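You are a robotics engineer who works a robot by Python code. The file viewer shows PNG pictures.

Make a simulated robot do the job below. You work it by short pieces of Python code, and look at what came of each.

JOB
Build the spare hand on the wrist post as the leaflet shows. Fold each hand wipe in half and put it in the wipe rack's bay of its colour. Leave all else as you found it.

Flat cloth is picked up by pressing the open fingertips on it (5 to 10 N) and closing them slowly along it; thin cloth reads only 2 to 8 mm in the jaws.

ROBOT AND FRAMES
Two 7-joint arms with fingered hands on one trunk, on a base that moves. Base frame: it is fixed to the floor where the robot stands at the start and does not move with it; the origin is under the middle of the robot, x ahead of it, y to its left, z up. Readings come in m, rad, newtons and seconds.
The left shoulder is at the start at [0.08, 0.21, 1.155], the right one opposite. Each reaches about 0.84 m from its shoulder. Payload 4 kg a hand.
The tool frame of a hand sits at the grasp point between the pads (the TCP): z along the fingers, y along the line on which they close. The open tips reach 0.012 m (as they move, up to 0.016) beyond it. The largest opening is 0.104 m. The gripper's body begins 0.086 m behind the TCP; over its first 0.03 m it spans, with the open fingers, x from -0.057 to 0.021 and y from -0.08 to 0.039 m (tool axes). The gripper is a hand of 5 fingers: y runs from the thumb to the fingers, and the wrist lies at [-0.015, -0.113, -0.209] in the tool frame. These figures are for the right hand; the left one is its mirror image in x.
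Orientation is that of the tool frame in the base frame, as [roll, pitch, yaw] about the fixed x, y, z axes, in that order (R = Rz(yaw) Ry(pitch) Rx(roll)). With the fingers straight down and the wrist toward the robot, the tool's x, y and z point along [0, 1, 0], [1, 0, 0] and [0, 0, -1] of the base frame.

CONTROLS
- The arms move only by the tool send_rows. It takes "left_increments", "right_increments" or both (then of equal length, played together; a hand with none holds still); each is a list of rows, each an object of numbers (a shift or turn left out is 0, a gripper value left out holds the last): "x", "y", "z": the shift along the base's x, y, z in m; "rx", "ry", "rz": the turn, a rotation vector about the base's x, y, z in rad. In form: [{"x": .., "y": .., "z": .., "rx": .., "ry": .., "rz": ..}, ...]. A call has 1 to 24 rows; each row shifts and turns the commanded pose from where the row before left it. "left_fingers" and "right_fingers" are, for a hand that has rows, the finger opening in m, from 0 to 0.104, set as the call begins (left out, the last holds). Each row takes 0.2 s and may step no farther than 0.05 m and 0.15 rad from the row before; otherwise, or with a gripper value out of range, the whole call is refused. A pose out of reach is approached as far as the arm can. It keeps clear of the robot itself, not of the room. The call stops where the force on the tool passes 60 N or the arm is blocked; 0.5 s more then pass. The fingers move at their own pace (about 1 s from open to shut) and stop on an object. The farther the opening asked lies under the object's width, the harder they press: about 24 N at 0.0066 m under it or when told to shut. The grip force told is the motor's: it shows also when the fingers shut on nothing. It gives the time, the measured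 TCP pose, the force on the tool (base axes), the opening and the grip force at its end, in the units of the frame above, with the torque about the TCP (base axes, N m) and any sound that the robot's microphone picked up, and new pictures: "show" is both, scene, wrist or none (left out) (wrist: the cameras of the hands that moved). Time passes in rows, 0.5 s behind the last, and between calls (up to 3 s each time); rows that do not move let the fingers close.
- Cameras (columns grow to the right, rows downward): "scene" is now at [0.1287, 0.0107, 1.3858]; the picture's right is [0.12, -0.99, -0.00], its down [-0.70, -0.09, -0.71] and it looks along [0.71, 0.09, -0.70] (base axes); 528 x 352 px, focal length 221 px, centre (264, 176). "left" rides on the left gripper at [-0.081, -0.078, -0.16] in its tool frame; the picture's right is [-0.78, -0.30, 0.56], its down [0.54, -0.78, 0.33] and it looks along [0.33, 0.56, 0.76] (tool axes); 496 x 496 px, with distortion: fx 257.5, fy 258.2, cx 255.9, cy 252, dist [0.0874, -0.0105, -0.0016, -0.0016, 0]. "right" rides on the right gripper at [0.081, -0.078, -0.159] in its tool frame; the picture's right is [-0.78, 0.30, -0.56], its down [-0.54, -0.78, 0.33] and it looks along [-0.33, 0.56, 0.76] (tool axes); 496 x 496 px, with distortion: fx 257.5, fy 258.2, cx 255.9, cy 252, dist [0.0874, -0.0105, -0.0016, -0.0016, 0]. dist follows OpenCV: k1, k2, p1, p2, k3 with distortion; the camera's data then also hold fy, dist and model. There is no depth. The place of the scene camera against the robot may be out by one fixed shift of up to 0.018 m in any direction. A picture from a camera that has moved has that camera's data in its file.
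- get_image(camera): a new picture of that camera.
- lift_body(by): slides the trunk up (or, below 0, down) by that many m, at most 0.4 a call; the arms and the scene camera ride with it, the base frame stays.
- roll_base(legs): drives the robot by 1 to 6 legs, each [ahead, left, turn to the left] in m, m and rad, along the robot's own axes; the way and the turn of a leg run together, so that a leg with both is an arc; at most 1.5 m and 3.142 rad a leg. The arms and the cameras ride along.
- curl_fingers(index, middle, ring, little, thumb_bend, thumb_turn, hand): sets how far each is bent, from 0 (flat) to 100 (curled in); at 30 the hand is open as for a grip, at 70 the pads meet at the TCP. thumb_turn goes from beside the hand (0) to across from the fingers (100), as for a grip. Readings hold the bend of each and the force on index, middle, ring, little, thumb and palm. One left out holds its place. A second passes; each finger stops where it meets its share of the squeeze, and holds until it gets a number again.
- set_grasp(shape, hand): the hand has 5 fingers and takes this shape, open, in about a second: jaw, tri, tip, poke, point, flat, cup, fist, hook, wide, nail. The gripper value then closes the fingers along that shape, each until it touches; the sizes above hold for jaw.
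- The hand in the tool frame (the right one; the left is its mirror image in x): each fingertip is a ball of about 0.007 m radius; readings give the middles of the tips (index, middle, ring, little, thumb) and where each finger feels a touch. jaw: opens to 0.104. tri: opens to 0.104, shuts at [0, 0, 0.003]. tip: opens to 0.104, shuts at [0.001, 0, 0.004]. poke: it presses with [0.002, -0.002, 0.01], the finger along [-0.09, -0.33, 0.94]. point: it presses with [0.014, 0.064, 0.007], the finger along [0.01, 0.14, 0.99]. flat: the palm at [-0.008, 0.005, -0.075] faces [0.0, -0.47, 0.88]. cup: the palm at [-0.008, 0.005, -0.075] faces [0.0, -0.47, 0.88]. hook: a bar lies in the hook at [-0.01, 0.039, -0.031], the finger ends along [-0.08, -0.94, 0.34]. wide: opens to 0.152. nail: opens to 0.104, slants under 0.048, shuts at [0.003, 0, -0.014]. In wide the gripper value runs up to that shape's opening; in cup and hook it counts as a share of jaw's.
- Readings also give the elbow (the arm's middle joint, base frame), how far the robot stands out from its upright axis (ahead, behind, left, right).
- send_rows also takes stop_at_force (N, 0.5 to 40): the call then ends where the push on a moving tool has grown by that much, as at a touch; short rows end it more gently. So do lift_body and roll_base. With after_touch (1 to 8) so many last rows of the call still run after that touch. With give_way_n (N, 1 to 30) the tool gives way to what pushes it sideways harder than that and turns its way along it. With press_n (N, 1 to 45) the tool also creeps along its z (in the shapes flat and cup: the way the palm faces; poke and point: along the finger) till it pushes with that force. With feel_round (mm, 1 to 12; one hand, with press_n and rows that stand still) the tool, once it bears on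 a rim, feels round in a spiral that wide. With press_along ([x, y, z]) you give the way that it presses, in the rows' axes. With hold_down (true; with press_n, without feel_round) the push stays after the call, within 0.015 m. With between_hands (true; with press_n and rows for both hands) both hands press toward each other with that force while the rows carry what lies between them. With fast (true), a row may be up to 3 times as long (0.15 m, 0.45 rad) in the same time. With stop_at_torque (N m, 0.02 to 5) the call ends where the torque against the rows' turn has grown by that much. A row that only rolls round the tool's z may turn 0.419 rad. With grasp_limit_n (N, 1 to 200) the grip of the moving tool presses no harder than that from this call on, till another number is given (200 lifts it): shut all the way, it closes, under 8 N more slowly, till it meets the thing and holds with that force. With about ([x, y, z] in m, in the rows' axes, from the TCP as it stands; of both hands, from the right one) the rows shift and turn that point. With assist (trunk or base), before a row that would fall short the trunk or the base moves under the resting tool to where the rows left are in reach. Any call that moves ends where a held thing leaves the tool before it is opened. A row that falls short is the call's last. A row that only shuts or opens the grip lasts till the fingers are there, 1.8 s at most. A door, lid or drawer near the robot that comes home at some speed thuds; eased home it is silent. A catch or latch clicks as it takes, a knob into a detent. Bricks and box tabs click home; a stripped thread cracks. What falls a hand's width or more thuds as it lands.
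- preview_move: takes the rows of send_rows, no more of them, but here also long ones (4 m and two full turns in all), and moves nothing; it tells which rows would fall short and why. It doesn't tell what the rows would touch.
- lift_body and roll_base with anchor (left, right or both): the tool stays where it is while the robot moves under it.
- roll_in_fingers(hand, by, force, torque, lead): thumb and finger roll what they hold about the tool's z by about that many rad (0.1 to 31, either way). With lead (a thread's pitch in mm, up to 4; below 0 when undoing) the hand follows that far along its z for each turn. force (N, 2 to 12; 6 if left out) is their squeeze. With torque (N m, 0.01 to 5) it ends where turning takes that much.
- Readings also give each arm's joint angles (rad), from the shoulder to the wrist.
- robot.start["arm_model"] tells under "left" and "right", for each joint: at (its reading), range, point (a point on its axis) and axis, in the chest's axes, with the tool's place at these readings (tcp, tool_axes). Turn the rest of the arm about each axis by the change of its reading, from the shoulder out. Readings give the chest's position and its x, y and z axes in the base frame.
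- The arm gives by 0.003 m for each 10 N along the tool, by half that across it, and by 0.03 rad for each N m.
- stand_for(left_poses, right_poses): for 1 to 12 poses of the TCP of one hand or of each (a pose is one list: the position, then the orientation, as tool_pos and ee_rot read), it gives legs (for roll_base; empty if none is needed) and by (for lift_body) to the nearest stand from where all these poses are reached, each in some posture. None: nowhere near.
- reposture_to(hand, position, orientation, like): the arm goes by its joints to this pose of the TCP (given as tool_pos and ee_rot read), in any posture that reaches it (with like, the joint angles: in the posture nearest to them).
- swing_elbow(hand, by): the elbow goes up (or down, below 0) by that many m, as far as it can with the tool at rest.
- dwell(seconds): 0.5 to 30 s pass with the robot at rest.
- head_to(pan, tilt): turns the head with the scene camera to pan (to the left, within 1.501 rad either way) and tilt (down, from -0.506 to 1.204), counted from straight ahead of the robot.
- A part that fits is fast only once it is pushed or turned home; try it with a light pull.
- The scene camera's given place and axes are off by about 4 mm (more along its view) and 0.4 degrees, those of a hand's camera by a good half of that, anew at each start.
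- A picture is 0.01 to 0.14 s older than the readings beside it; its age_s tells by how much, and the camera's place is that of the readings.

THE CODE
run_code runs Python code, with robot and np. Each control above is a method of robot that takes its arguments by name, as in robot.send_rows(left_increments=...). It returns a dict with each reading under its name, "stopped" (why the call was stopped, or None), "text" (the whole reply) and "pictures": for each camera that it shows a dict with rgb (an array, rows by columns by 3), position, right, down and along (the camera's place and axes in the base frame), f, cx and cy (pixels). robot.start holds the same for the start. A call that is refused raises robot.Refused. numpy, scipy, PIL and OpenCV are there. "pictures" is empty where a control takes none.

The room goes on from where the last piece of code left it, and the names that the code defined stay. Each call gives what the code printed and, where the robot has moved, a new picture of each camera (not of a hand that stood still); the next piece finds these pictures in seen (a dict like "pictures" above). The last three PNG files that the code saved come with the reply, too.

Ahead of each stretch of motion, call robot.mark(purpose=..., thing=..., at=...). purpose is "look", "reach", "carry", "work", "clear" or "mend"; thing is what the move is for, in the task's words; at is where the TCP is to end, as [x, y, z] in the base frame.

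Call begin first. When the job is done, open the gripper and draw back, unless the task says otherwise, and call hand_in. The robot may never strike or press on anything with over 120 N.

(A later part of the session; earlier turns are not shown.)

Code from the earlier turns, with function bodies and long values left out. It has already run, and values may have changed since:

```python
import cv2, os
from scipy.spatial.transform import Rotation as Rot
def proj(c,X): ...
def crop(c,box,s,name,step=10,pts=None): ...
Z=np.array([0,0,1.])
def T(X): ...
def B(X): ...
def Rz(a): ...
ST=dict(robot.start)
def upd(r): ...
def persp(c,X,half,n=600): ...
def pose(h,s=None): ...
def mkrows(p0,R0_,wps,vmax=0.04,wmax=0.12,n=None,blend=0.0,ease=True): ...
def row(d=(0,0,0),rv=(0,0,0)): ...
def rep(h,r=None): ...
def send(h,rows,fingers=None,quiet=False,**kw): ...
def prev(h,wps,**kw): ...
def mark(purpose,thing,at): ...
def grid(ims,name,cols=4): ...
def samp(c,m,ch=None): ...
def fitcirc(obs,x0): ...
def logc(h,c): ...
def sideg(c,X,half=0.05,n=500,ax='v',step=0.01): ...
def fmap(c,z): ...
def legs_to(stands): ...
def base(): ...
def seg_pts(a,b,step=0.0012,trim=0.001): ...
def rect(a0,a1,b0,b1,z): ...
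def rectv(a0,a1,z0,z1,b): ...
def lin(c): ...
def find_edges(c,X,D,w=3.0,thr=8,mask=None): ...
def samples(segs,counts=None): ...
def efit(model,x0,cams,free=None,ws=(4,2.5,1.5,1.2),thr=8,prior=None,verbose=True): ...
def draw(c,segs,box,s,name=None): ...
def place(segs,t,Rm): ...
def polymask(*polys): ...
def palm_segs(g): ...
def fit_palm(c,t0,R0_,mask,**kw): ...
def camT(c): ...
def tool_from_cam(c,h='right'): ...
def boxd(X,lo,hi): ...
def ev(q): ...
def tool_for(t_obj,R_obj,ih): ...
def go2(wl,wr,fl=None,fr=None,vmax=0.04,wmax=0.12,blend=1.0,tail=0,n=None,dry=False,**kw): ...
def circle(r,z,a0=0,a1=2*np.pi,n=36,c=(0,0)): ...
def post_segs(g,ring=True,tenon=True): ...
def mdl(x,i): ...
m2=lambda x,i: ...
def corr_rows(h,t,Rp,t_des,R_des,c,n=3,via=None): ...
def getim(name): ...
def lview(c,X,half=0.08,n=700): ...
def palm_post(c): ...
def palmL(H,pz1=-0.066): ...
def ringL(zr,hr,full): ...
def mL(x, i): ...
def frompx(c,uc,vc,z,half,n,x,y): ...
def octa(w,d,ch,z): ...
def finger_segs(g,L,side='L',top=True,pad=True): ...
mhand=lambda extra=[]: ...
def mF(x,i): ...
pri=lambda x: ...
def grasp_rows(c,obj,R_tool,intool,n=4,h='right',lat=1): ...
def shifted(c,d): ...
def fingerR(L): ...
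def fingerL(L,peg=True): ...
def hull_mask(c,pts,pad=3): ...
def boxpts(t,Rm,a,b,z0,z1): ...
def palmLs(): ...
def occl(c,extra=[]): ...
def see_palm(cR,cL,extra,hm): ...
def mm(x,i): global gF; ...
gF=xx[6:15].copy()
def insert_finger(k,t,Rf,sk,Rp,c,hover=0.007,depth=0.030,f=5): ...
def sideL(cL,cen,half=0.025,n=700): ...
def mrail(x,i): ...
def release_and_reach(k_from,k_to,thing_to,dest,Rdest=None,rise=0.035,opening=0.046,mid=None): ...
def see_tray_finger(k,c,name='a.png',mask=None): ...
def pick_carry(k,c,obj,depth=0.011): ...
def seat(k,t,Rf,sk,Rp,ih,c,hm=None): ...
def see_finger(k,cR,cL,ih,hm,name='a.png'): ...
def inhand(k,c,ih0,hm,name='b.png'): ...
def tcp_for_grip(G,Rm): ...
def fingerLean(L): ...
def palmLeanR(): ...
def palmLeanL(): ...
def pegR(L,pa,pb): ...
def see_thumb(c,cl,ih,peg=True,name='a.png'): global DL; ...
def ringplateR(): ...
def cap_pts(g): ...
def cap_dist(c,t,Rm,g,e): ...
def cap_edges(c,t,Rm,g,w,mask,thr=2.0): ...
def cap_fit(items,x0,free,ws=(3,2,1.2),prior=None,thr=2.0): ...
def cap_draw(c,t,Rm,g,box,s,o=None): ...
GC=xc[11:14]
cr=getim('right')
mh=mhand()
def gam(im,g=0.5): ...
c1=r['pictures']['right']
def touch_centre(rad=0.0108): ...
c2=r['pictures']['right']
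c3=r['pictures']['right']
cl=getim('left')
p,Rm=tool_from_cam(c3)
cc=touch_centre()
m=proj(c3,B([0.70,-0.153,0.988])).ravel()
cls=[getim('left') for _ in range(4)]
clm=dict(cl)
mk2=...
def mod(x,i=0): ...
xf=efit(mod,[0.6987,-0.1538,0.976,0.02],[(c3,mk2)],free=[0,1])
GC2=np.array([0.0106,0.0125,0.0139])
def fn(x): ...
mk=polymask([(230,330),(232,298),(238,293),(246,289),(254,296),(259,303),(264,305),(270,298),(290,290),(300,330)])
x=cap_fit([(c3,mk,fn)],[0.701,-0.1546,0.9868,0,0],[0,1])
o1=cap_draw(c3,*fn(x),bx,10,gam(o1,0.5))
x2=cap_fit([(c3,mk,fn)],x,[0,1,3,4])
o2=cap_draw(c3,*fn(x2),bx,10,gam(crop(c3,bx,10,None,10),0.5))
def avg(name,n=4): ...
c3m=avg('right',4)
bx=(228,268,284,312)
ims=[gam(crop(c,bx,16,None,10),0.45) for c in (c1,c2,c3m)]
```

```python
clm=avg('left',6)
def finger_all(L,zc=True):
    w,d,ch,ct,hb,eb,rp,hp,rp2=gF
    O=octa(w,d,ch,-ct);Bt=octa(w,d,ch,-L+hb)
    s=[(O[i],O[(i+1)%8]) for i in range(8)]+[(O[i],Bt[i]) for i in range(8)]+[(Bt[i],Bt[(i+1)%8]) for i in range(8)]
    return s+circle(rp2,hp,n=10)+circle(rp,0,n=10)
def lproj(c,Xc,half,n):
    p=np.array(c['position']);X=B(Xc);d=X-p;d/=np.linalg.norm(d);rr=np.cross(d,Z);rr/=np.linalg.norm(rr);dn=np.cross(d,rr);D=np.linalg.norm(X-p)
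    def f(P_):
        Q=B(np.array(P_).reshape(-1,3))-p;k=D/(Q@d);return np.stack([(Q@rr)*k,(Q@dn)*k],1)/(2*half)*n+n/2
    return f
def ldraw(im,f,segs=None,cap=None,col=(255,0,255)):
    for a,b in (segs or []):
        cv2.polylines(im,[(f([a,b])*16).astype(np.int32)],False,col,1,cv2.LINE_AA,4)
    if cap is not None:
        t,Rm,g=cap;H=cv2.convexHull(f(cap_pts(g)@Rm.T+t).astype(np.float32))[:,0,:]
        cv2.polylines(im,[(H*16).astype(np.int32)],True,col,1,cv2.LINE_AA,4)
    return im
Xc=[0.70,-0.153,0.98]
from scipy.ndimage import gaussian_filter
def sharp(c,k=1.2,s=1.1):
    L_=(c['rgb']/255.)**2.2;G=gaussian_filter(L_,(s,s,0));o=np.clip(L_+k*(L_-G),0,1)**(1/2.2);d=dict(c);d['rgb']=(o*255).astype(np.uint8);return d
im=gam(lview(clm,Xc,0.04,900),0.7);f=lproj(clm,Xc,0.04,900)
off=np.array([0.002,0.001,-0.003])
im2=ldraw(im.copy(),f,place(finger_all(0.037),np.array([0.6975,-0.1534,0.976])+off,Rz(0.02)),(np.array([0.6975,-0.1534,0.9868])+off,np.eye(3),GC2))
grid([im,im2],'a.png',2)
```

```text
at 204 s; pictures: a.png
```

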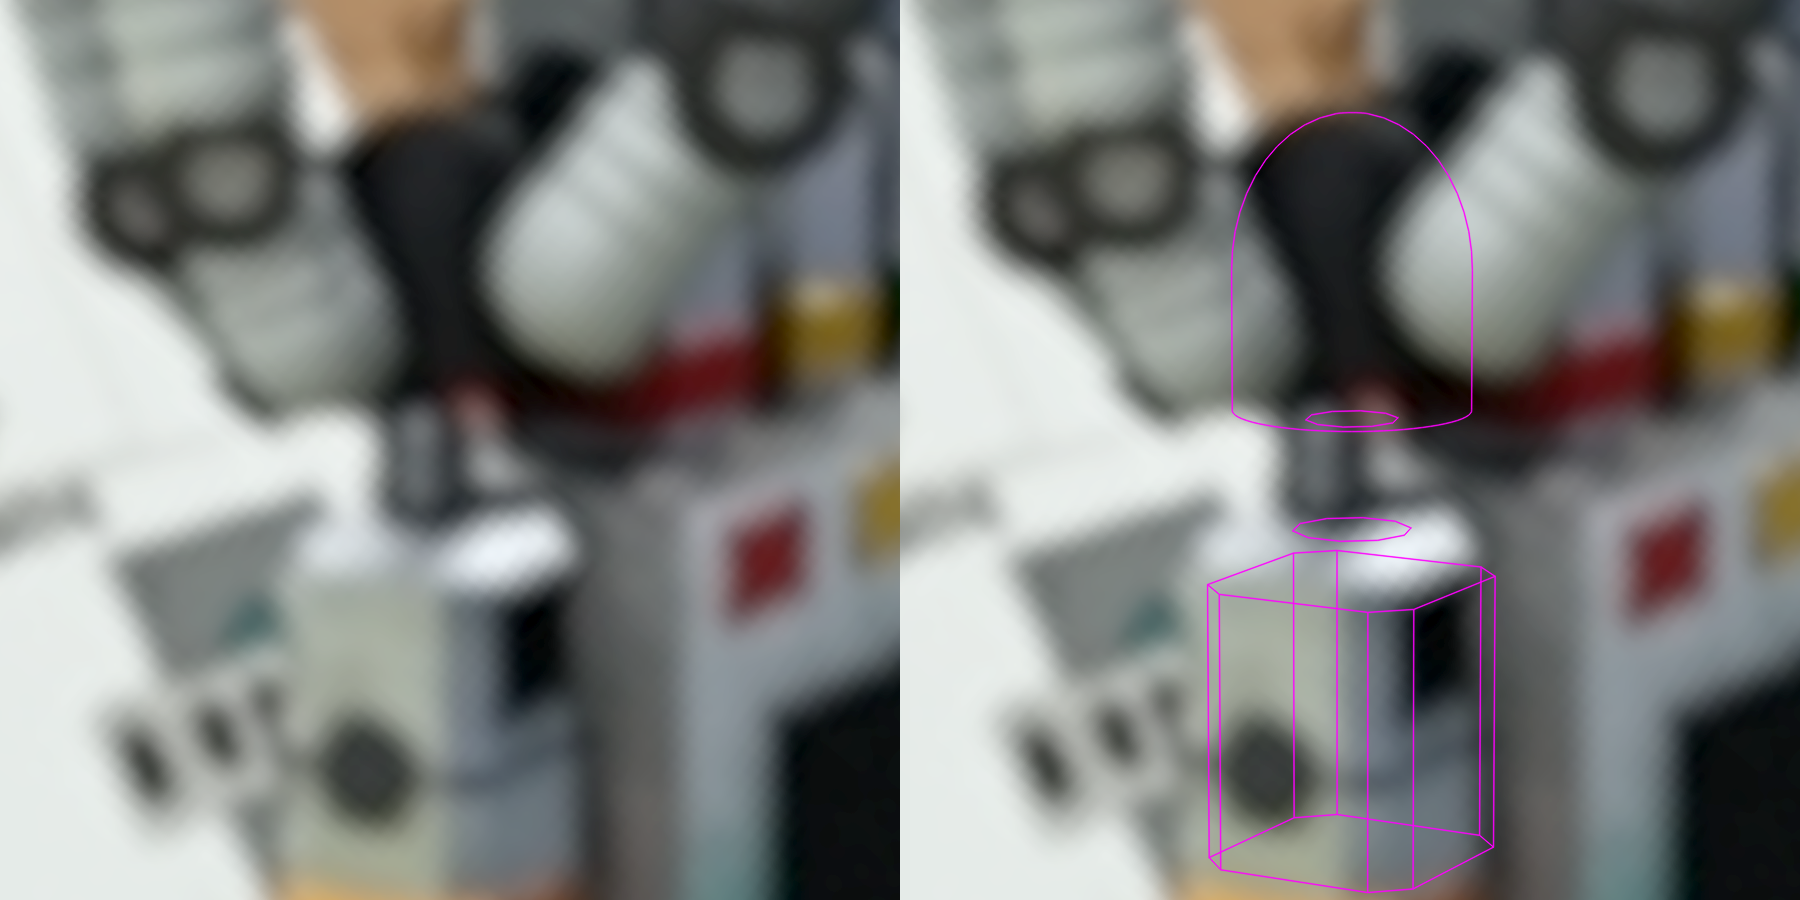

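```python
def cap_sdf(P_,t,Rm,g):
    Q=(P_-t)@Rm;rr=np.hypot(Q[:,0],Q[:,1]);z=Q[:,2];r_,hc,hd=g
    a=np.linspace(0,np.pi/2,60);prof=np.r_[np.c_[np.full(30,r_),np.linspace(0,hc,30)],np.c_[r_*np.cos(a),hc+hd*np.sin(a)]]
    return np.array([np.linalg.norm(prof-[x,y],axis=1).min() for x,y in zip(rr,z)])
p,Rm=tool_from_cam(c3m)
tips=np.array(ST['right_fingertips'])[[0,1,4]]@Rm.T+p
mk=polymask([(230,330),(232,298),(238,291),(246,288),(254,294),(259,303),(264,305),(268,298),(274,292),(290,290),(300,330)])
for lean in (0.0,0.1,0.2,0.3,0.4):
    def prior(x):
        sl=0.86*x[4]-0.5*x[3]
        d=cap_sdf(tips,*fn(x))
        return np.r_[(sl-lean)*100,(d-0.0057)/0.0015*0.3]
    x=cap_fit([(c3m,mk,fn)],[0.701-0.01*lean,-0.1546-0.005*lean,0.9868,-0.5*lean,0.86*lean],[0,1,2,3,4],prior=prior,ws=(2.5,2,1.5,1.2))
    print(lean,x,cap_sdf(tips,*fn(x)),'s dome',(x[:3]+fn(x)[1]@[0,0,0.02])[:2]@[0.86,0.5])
print('peg s',np.array([0.6975,-0.1534])@[0.86,0.5])
```

```text
n 47 med 0.13
0.0 [ 0.7008 -0.1549  0.987  -0.0825 -0.0476] [0.0054 0.0039 0.0047] s dome 0.5252298470164638
n 48 med 0.09
0.1 [ 0.6993 -0.155   0.9865 -0.0846  0.0673] [0.0056 0.0049 0.0046] s dome 0.5258957226959712
n 49 med 0.09
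0.2 [ 0.6978 -0.155   0.9862 -0.0795  0.1865] [0.0057 0.0055 0.0046] s dome 0.5265869946376693
n 51 med 0.09
0.3 [ 0.6962 -0.1549  0.9863 -0.0734  0.3062] [0.0057 0.006  0.0043] s dome 0.5271808896995015
n 52 med 0.07
0.4 [ 0.6948 -0.1548  0.9863 -0.066   0.4267] [0.0057 0.0059 0.004 ] s dome 0.5278592778987196
peg s 0.52315
at 204 s; pictures: none, as the robot has not moved
```

```python
grid([gam(lview(clm,[0.70,-0.18,1.03],0.09,900),0.6),gam(persp(c3m,B([0.70,-0.2,1.04]),0.08,900),0.7)],'a.png',2)
```

```text
at 204 s; pictures: a.png
```

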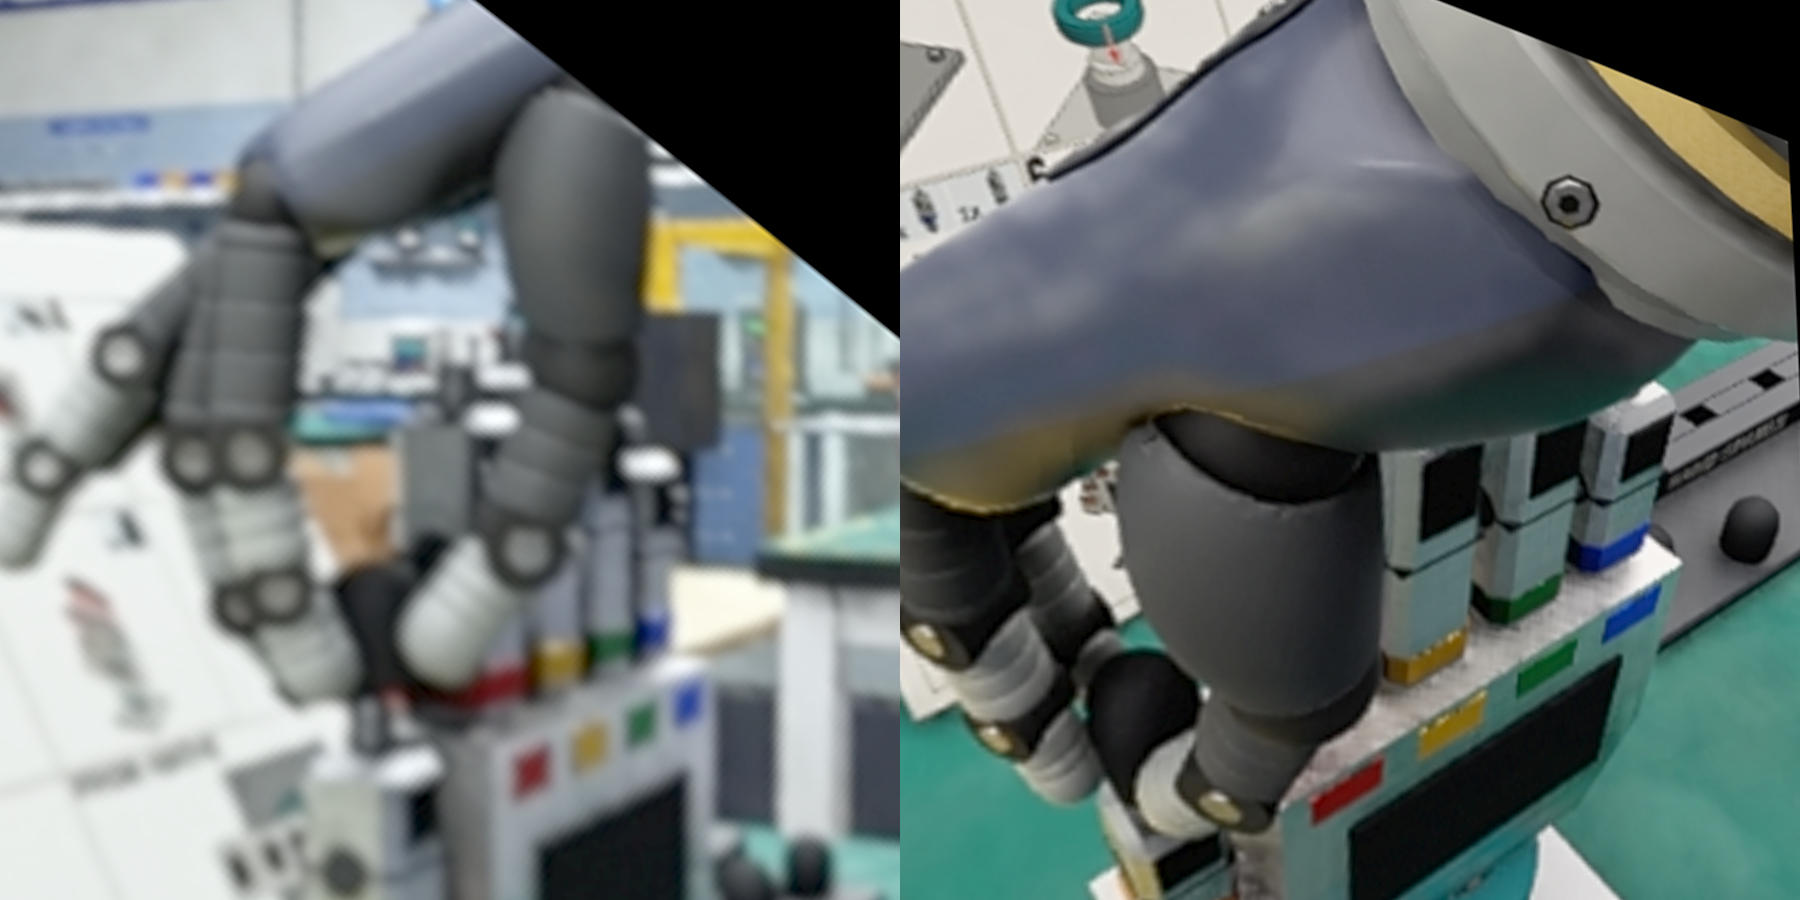

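```python
p,Rm=tool_from_cam(c3m)
cb=np.array([0.697,-0.155,0.9862]);dR=Rot.from_rotvec([0.07,-0.24,0]).as_matrix()
tgt=cb+[0.0028,0.0012,0.005]
pd=tgt+dR@(p-cb);Rd=dR@Rm
mark('mend','fingertip cap',pd)
rows=mkrows(p,Rm,[(p+[0,0,0.004],Rm),(pd,Rd)],n=4,vmax=0.008)
r=send('right',rows+[row()],show='wrist')
print(pd)
print(ST['right_bend'],ST['right_fingertips'],ST.get('right_touch'))
c4=avg('right',2);clm=avg('left',4)
grid([gam(lview(clm,[0.70,-0.153,0.99],0.035,900),0.6),gam(persp(c4,B([0.70,-0.153,0.99]),0.035,900),0.5)],'a.png',2)
```

```text
right p [ 0.6883 -0.1536  1.0012] rot [ 0.0152 -0.2506  0.4529] F [-0.1  1.1  1.1] M [-0.01  0.01  0.01] w 0.0095 g 6.1 ff [3.6, 3.2, 0.1, 0.0, 5.4, 0.1] q [-0.024, 0.527, -0.852, 1.454, -0.063, -1.023, 0.536]
  >> right_touch: [[0.0028, 0.0181, 0.0054], [-0.0099, 0.0207, 0.0079], -, -, [0.0005, 0.0035, 0.0017]]
  >> right joints allow a turn about the tool's z of: [2.269, -2.443]
[ 0.6874 -0.1538  1.0023]
[57.0, 53.0, 10.0, 7.0, 73.0, 100.0] [[0.0055, 0.0227, 0.0059], [-0.0127, 0.0265, 0.0085], [-0.0305, 0.0858, -0.0128], [-0.0498, 0.0719, -0.0306], [0.0033, -0.0012, 0.0001]] [[0.0028, 0.0181, 0.0054], [-0.0099, 0.0207, 0.0079], None, None, [0.0005, 0.0035, 0.0017]]
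at 205 s; pictures: scene, right, a.png
```

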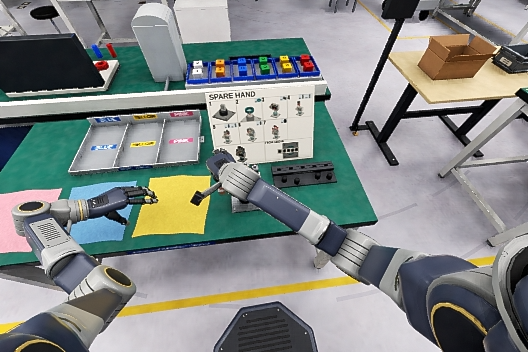

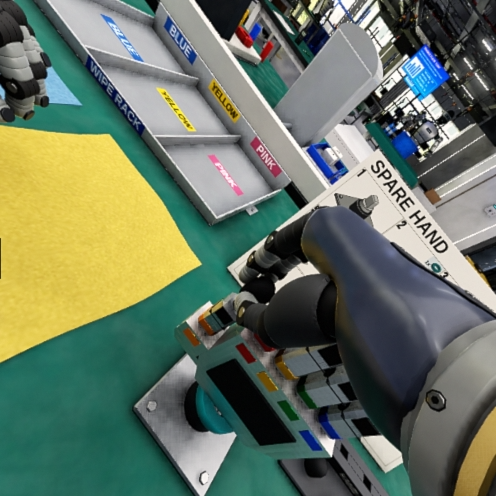

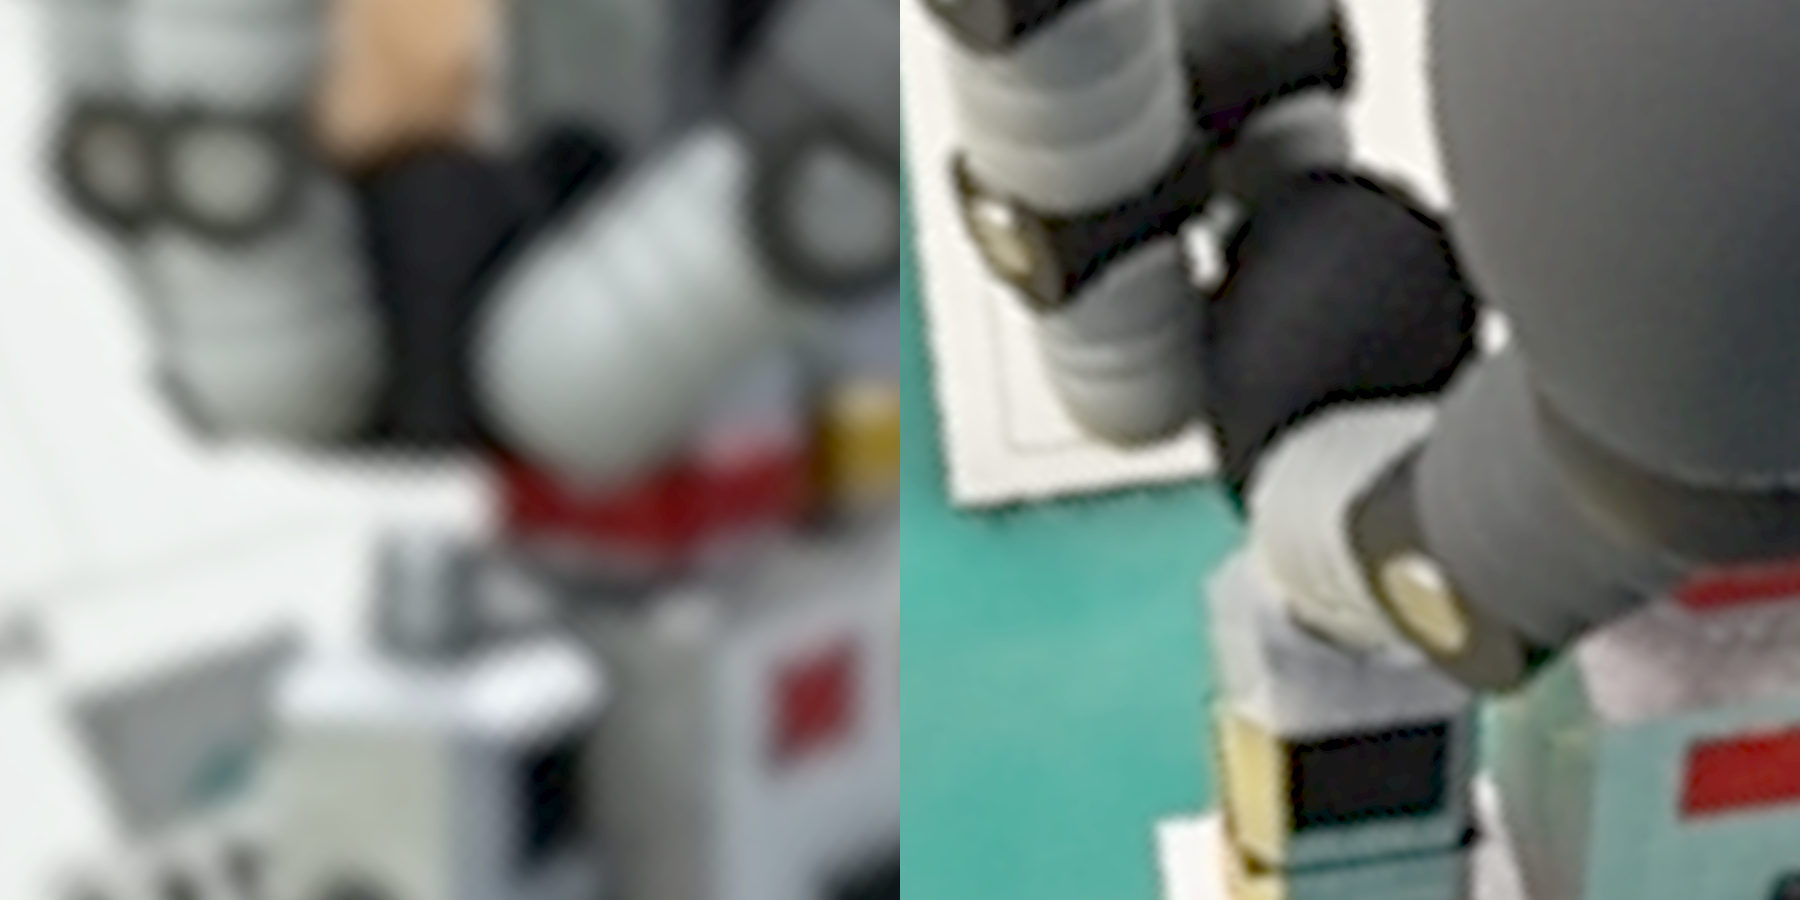

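```python
p0,_=pose('right')
mark('carry','fingertip cap',p0-[0,0,0.016])
r=send('right',[row((0,0,-0.004))]+[row((0,0,-0.003))]*6,stop_at_force=5,show='wrist')
p1,_=pose('right');print('went',p1-p0)
print(ST['right_bend'],ST['right_fingertips'],ST.get('right_touch'))
c5=avg('right',2);clm=avg('left',4)
grid([gam(lview(clm,[0.70,-0.153,0.98],0.035,900),0.6),gam(persp(c5,B([0.70,-0.153,0.98]),0.035,900),0.5)],'a.png',2)
```

```text
right p [ 0.6868 -0.1534  0.9902] rot [ 0.0152 -0.2548  0.454 ] F [-0.3  0.7  1.1] M [-0.04 -0.02 -0.01] w 0.0088 g 6.5 ff [3.7, 3.7, 0.1, 0.0, 6.1, 0.1] q [-0.026, 0.51, -0.852, 1.429, -0.079, -0.984, 0.541]
  STOPPED: stopped in row 7 (right hand): the force on the tool changed by as much as was asked; the commanded pose now lies on the row's line, as far along as the tool got
  >> right_touch: [[0.0014, 0.02, 0.0054], [-0.0102, 0.0213, 0.0084], -, -, [0.0, 0.004, 0.0012]]
  >> right joints allow a turn about the tool's z of: [2.269, -2.443]
  >> stopped in row 7 (right hand): the force on the tool changed by as much as was asked; the commanded pose now lies on the row's line, as far along as the tool got
went [-0.0016  0.0003 -0.011 ]
[57.0, 52.0, 10.0, 7.0, 73.0, 100.0] [[0.007, 0.0217, 0.0068], [-0.0127, 0.0265, 0.0085], [-0.0305, 0.0858, -0.0128], [-0.0498, 0.0719, -0.0306], [0.0027, -0.0009, -0.0003]] [[0.0014, 0.02, 0.0054], [-0.0102, 0.0213, 0.0084], None, None, [0.0, 0.004, 0.0012]]
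at 207 s; pictures: scene, right, a.png
```

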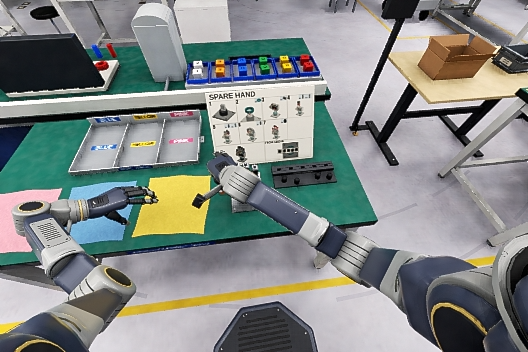

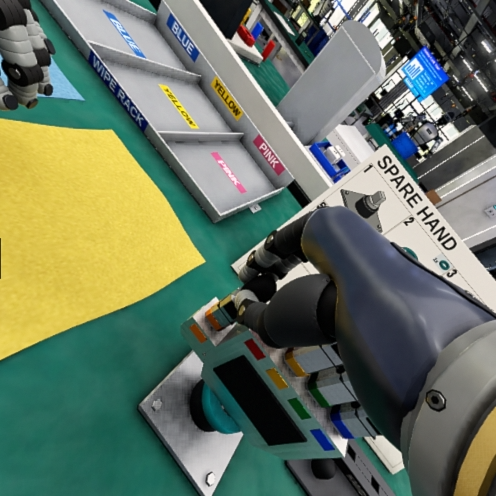

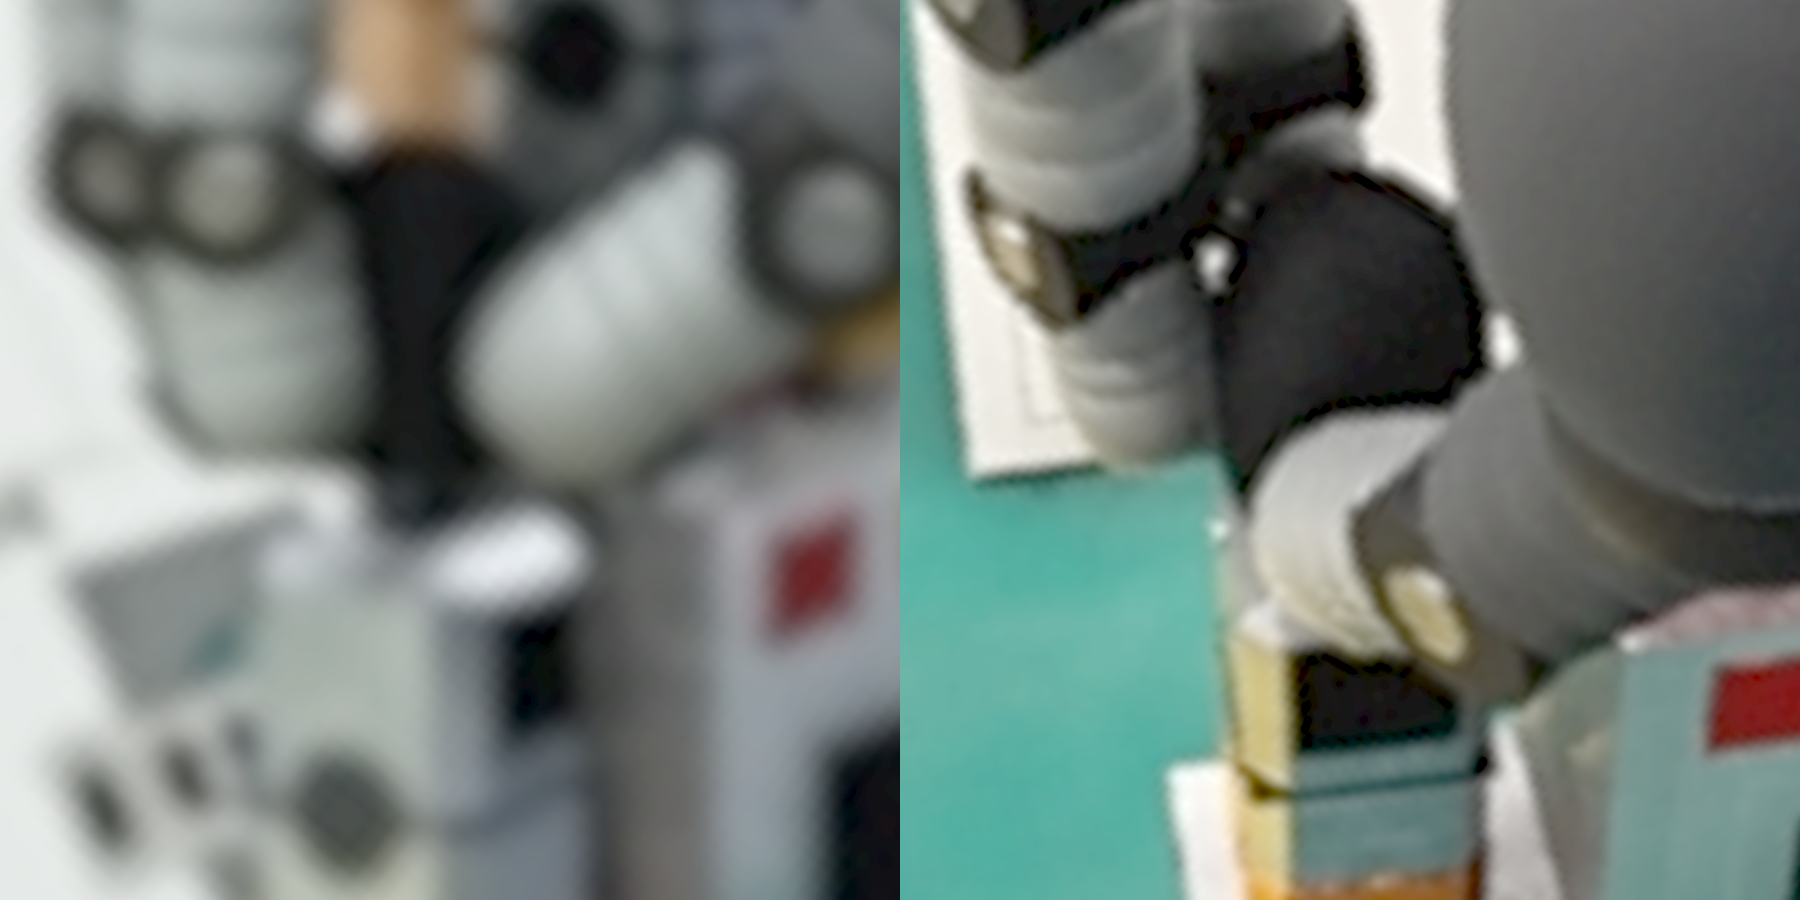

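```python
p0,_=pose('right')
mark('work','fingertip cap',p0-[0,0,0.004])
r=send('right',[row()]*5,press_n=8,press_along=[0,0,-1],show='wrist')
p1,_=pose('right');print('went',p1-p0)
print(ST['right_bend'],ST['right_fingertips'],ST.get('right_touch'))
c5=avg('right',2);clm=avg('left',4)
grid([gam(lview(clm,[0.70,-0.153,0.98],0.035,900),0.6),gam(persp(c5,B([0.70,-0.153,0.98]),0.035,900),0.5)],'a.png',2)
```

```text
right p [ 0.6876 -0.1522  0.9874] rot [ 0.0159 -0.2609  0.4561] F [-0.7  1.7  6.2] M [ 0.05 -0.07  0.  ] w 0.0084 g 7.3 ff [4.4, 4.0, 0.0, 0.1, 6.6, 0.0] q [-0.026, 0.504, -0.852, 1.422, -0.089, -0.969, 0.545]
  >> right_touch: [[0.0017, 0.0209, 0.0049], [-0.0097, 0.0219, 0.0076], -, -, [0.0, 0.0045, 0.0009]]
  >> right joints allow a turn about the tool's z of: [2.269, -2.443]
went [ 0.0008  0.0012 -0.0028]
[57.0, 52.0, 10.0, 7.0, 73.0, 100.0] [[0.007, 0.0217, 0.0068], [-0.0127, 0.0265, 0.0085], [-0.0305, 0.0858, -0.0128], [-0.0498, 0.0719, -0.0306], [0.0026, 0.0, -0.0009]] [[0.0017, 0.0209, 0.0049], [-0.0097, 0.0219, 0.0076], None, None, [0.0, 0.0045, 0.0009]]
at 208 s; pictures: scene, a.png
```

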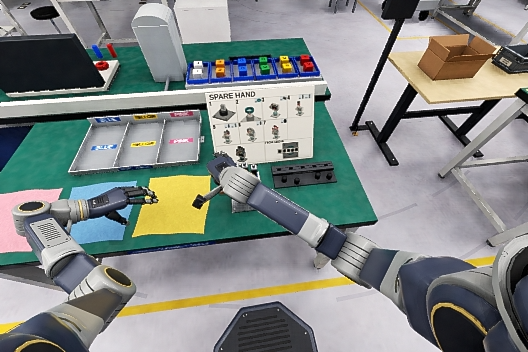

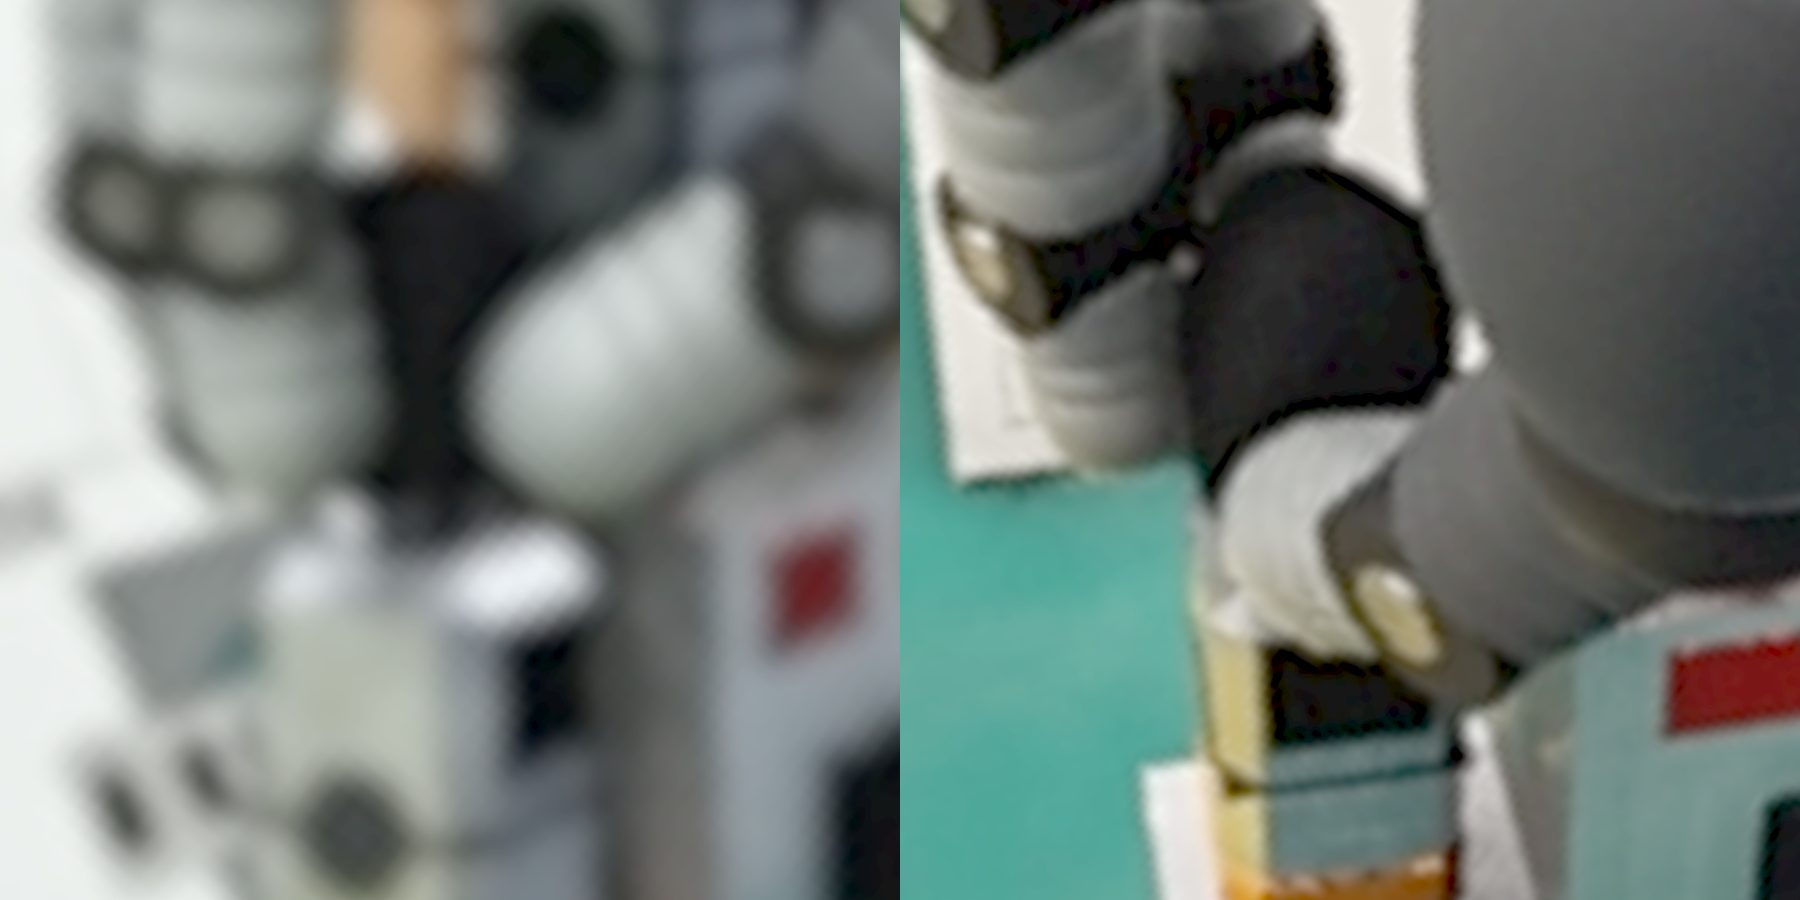

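```python
cams={k:v for k,v in globals().items() if isinstance(v,dict) and 'rgb' in v and 'position' in v}
Xl=B([0.885,-0.22,0.87]);Xs=B([0.92,-0.37,0.96])
def score(c,X):
    m=proj(c,X).ravel();d=np.linalg.norm(np.array(c['position'])-X);h,w_=c['rgb'].shape[:2]
    ok=20<m[0]<w_-20 and 20<m[1]<h-20 and np.dot(X-np.array(c['position']),c['along'])>0 and T(c['position'])[0]<0.85
    return c['f']/d if ok else 0
for X,nm in((Xl,'a.png'),(Xs,'b.png')):
    best=sorted(cams,key=lambda k:-score(cams[k],X))[:12];print([(k,round(score(cams[k],X))) for k in best])
    grid([persp(cams[k],X,0.055,450) for k in best],nm,4)
```

```text
[('R21', 823), ('R12', 805), ('R11', 792), ('R10', 783), ('R9', 717), ('R20', 703), ('c', 653), ('R19', 650), ('cT', 639), ('L1', 609), ('R25', 607), ('R24', 607)]
[('R22', 1195), ('R21', 1069), ('R12', 681), ('R11', 678), ('R10', 673), ('R20', 651), ('R9', 645), ('R13', 640), ('L1', 633), ('R19', 617), ('R18', 615), ('R1', 575)]
at 208 s; pictures: a.png, b.png
```

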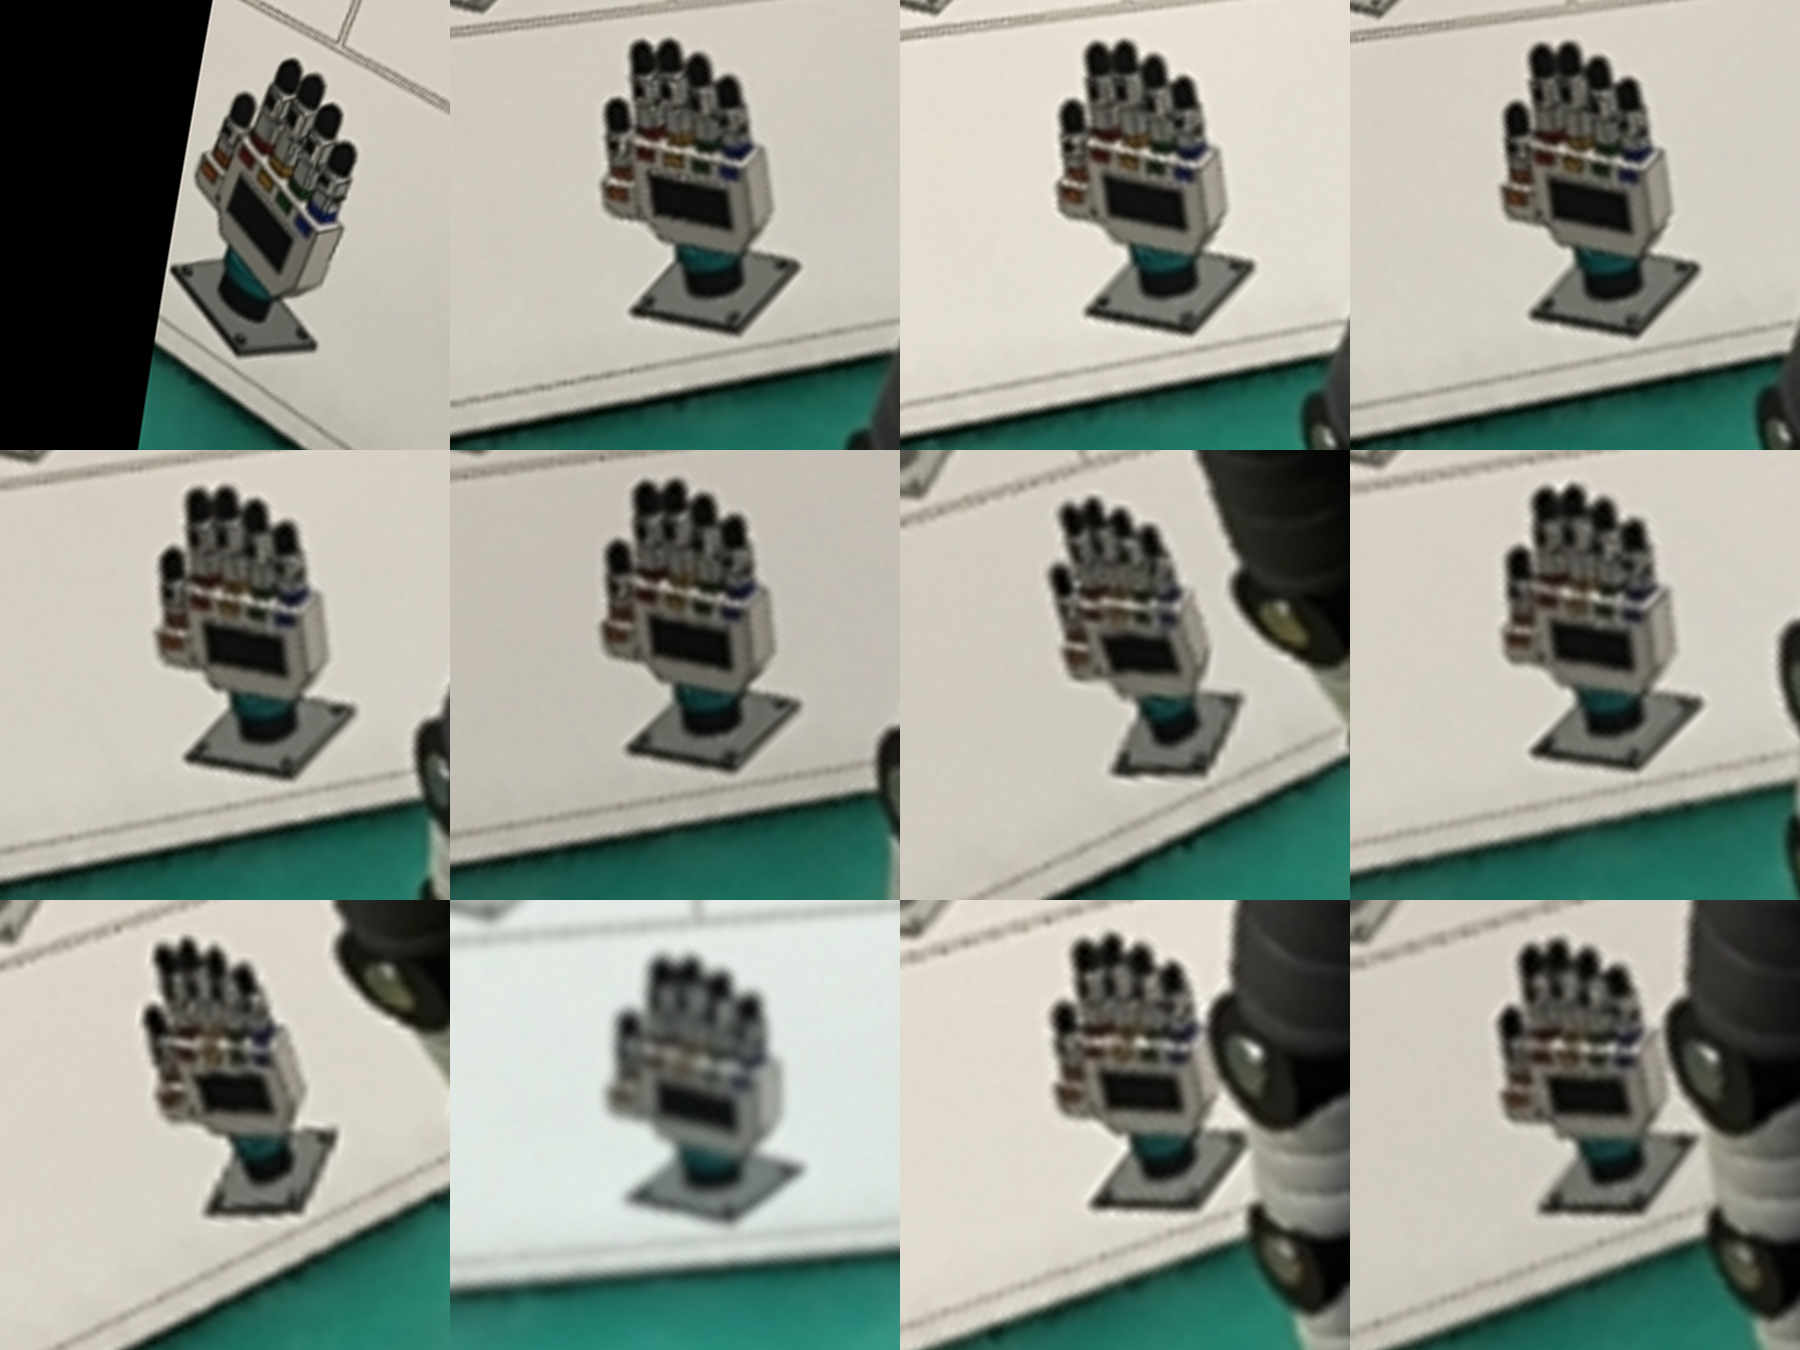

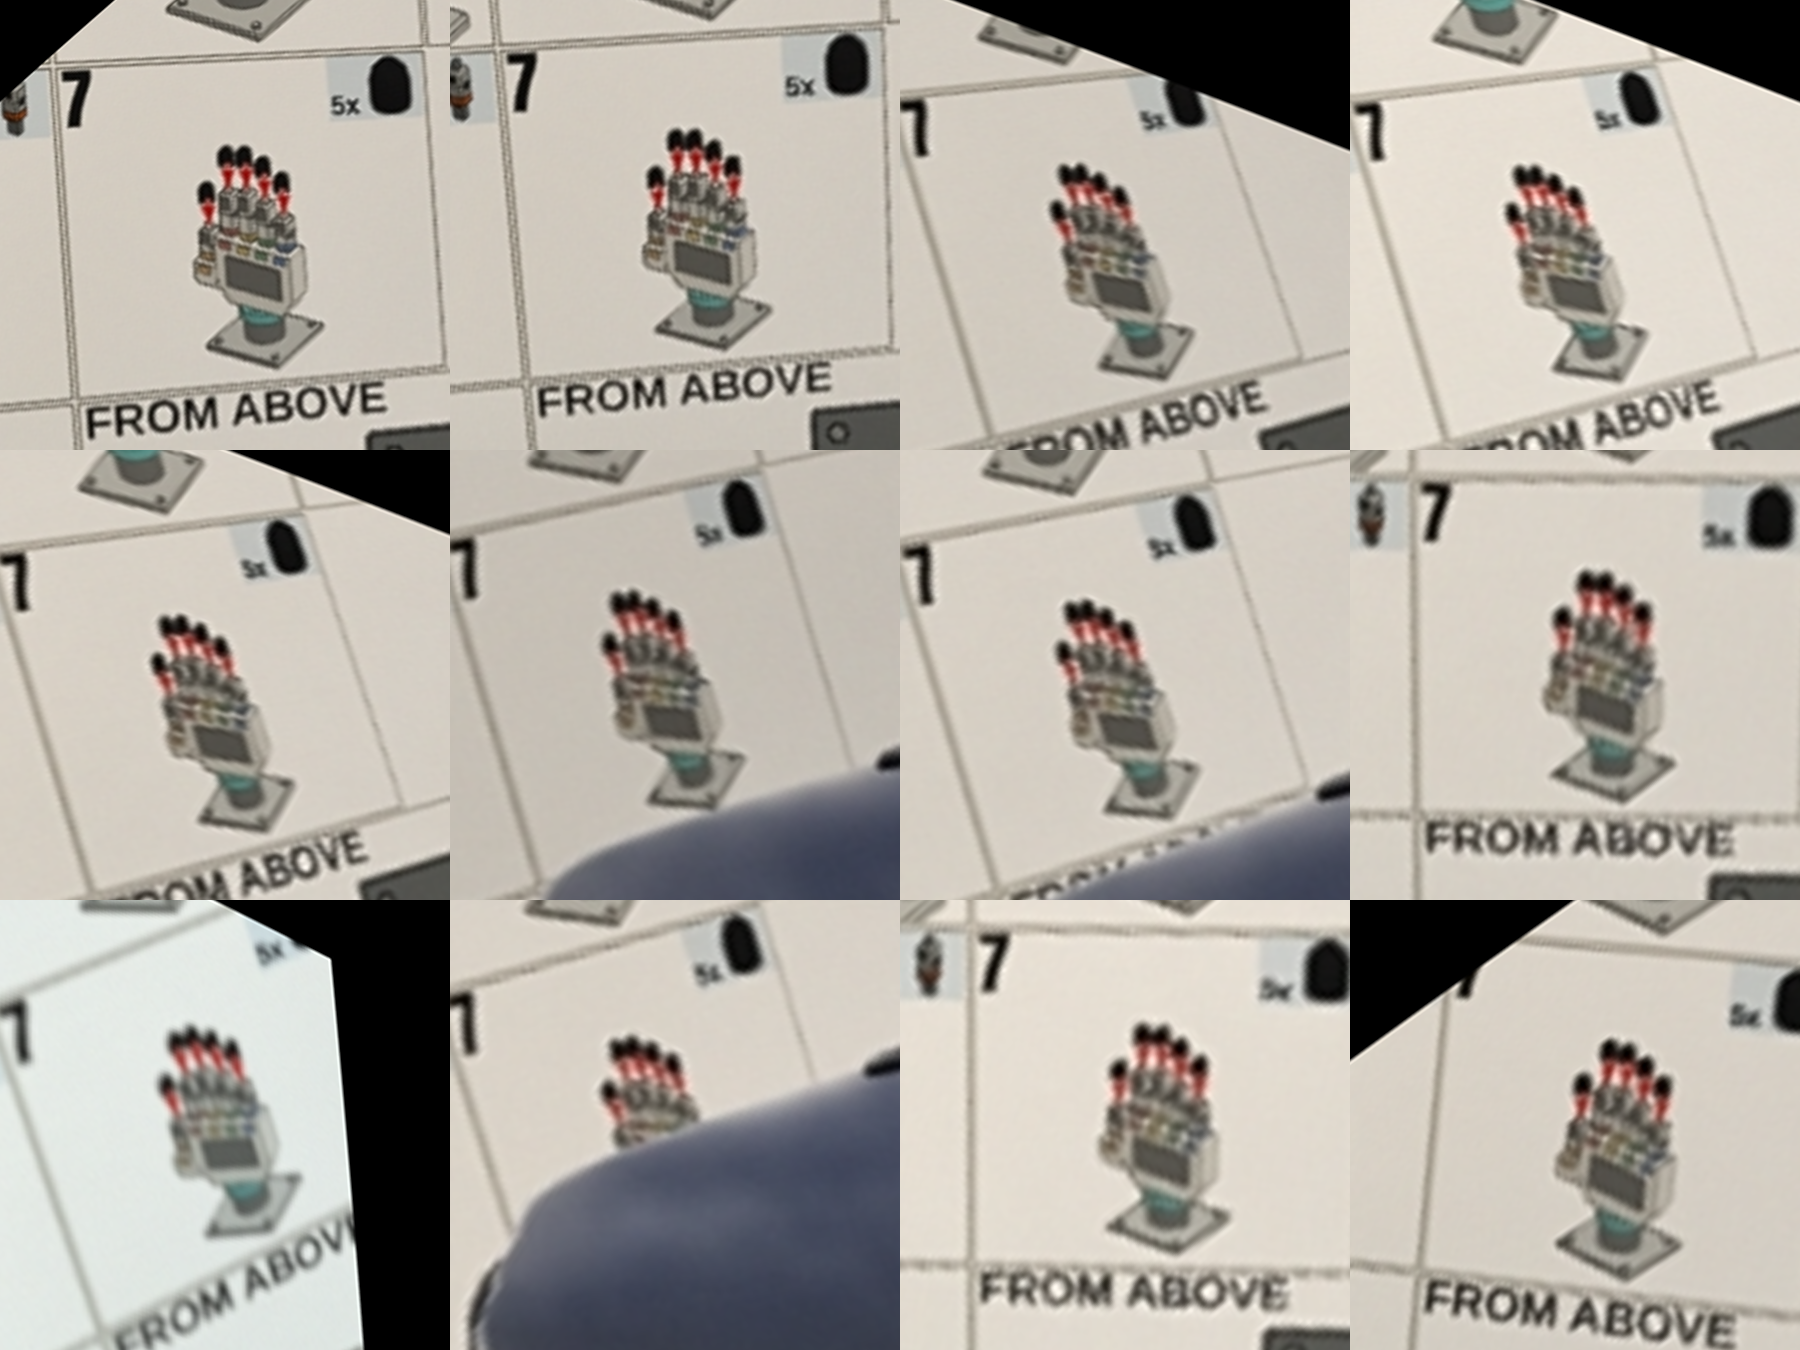

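```python
p0,_=pose('right')
mark('clear','fingertip cap',p0+[0,0,0.002])
r=send('right',[row((0,0,0.0022))],quiet=True)
r=upd(robot.curl_fingers(index=47,middle=47,thumb_bend=58,hand='right')); rep('right',r)
print(ST['right_bend'],ST['right_fingertips'],ST.get('right_touch'))
c6=avg('right',2);clm=avg('left',4)
grid([gam(lview(clm,[0.70,-0.153,0.98],0.035,900),0.6),gam(persp(c6,B([0.70,-0.153,0.98]),0.035,900),0.5)],'a.png',2)
```

```text
right p [ 0.6873 -0.1544  0.9854] rot [ 0.0145 -0.2528  0.452 ] F [ 0.8  0.4 -0.3] M [-0.   -0.02  0.01] w 0.048 g 0.1 ff [0.0, 0.1, 0.1, 0.0, 0.0, 0.1] q [-0.026, 0.503, -0.85, 1.422, -0.086, -0.974, 0.543]
[46.0, 45.0, 10.0, 7.0, 57.0, 100.0] [[0.0054, 0.0382, 0.0056], [-0.0112, 0.0391, 0.0064], [-0.0305, 0.0858, -0.0128], [-0.0498, 0.0719, -0.0306], [-0.0006, -0.0237, 0.002]] [[0.0012, 0.0199, 0.0061], [-0.0102, 0.0218, 0.0084], None, None, [0.0003, 0.0044, 0.0009]]
at 210 s; pictures: scene, right, a.png
```

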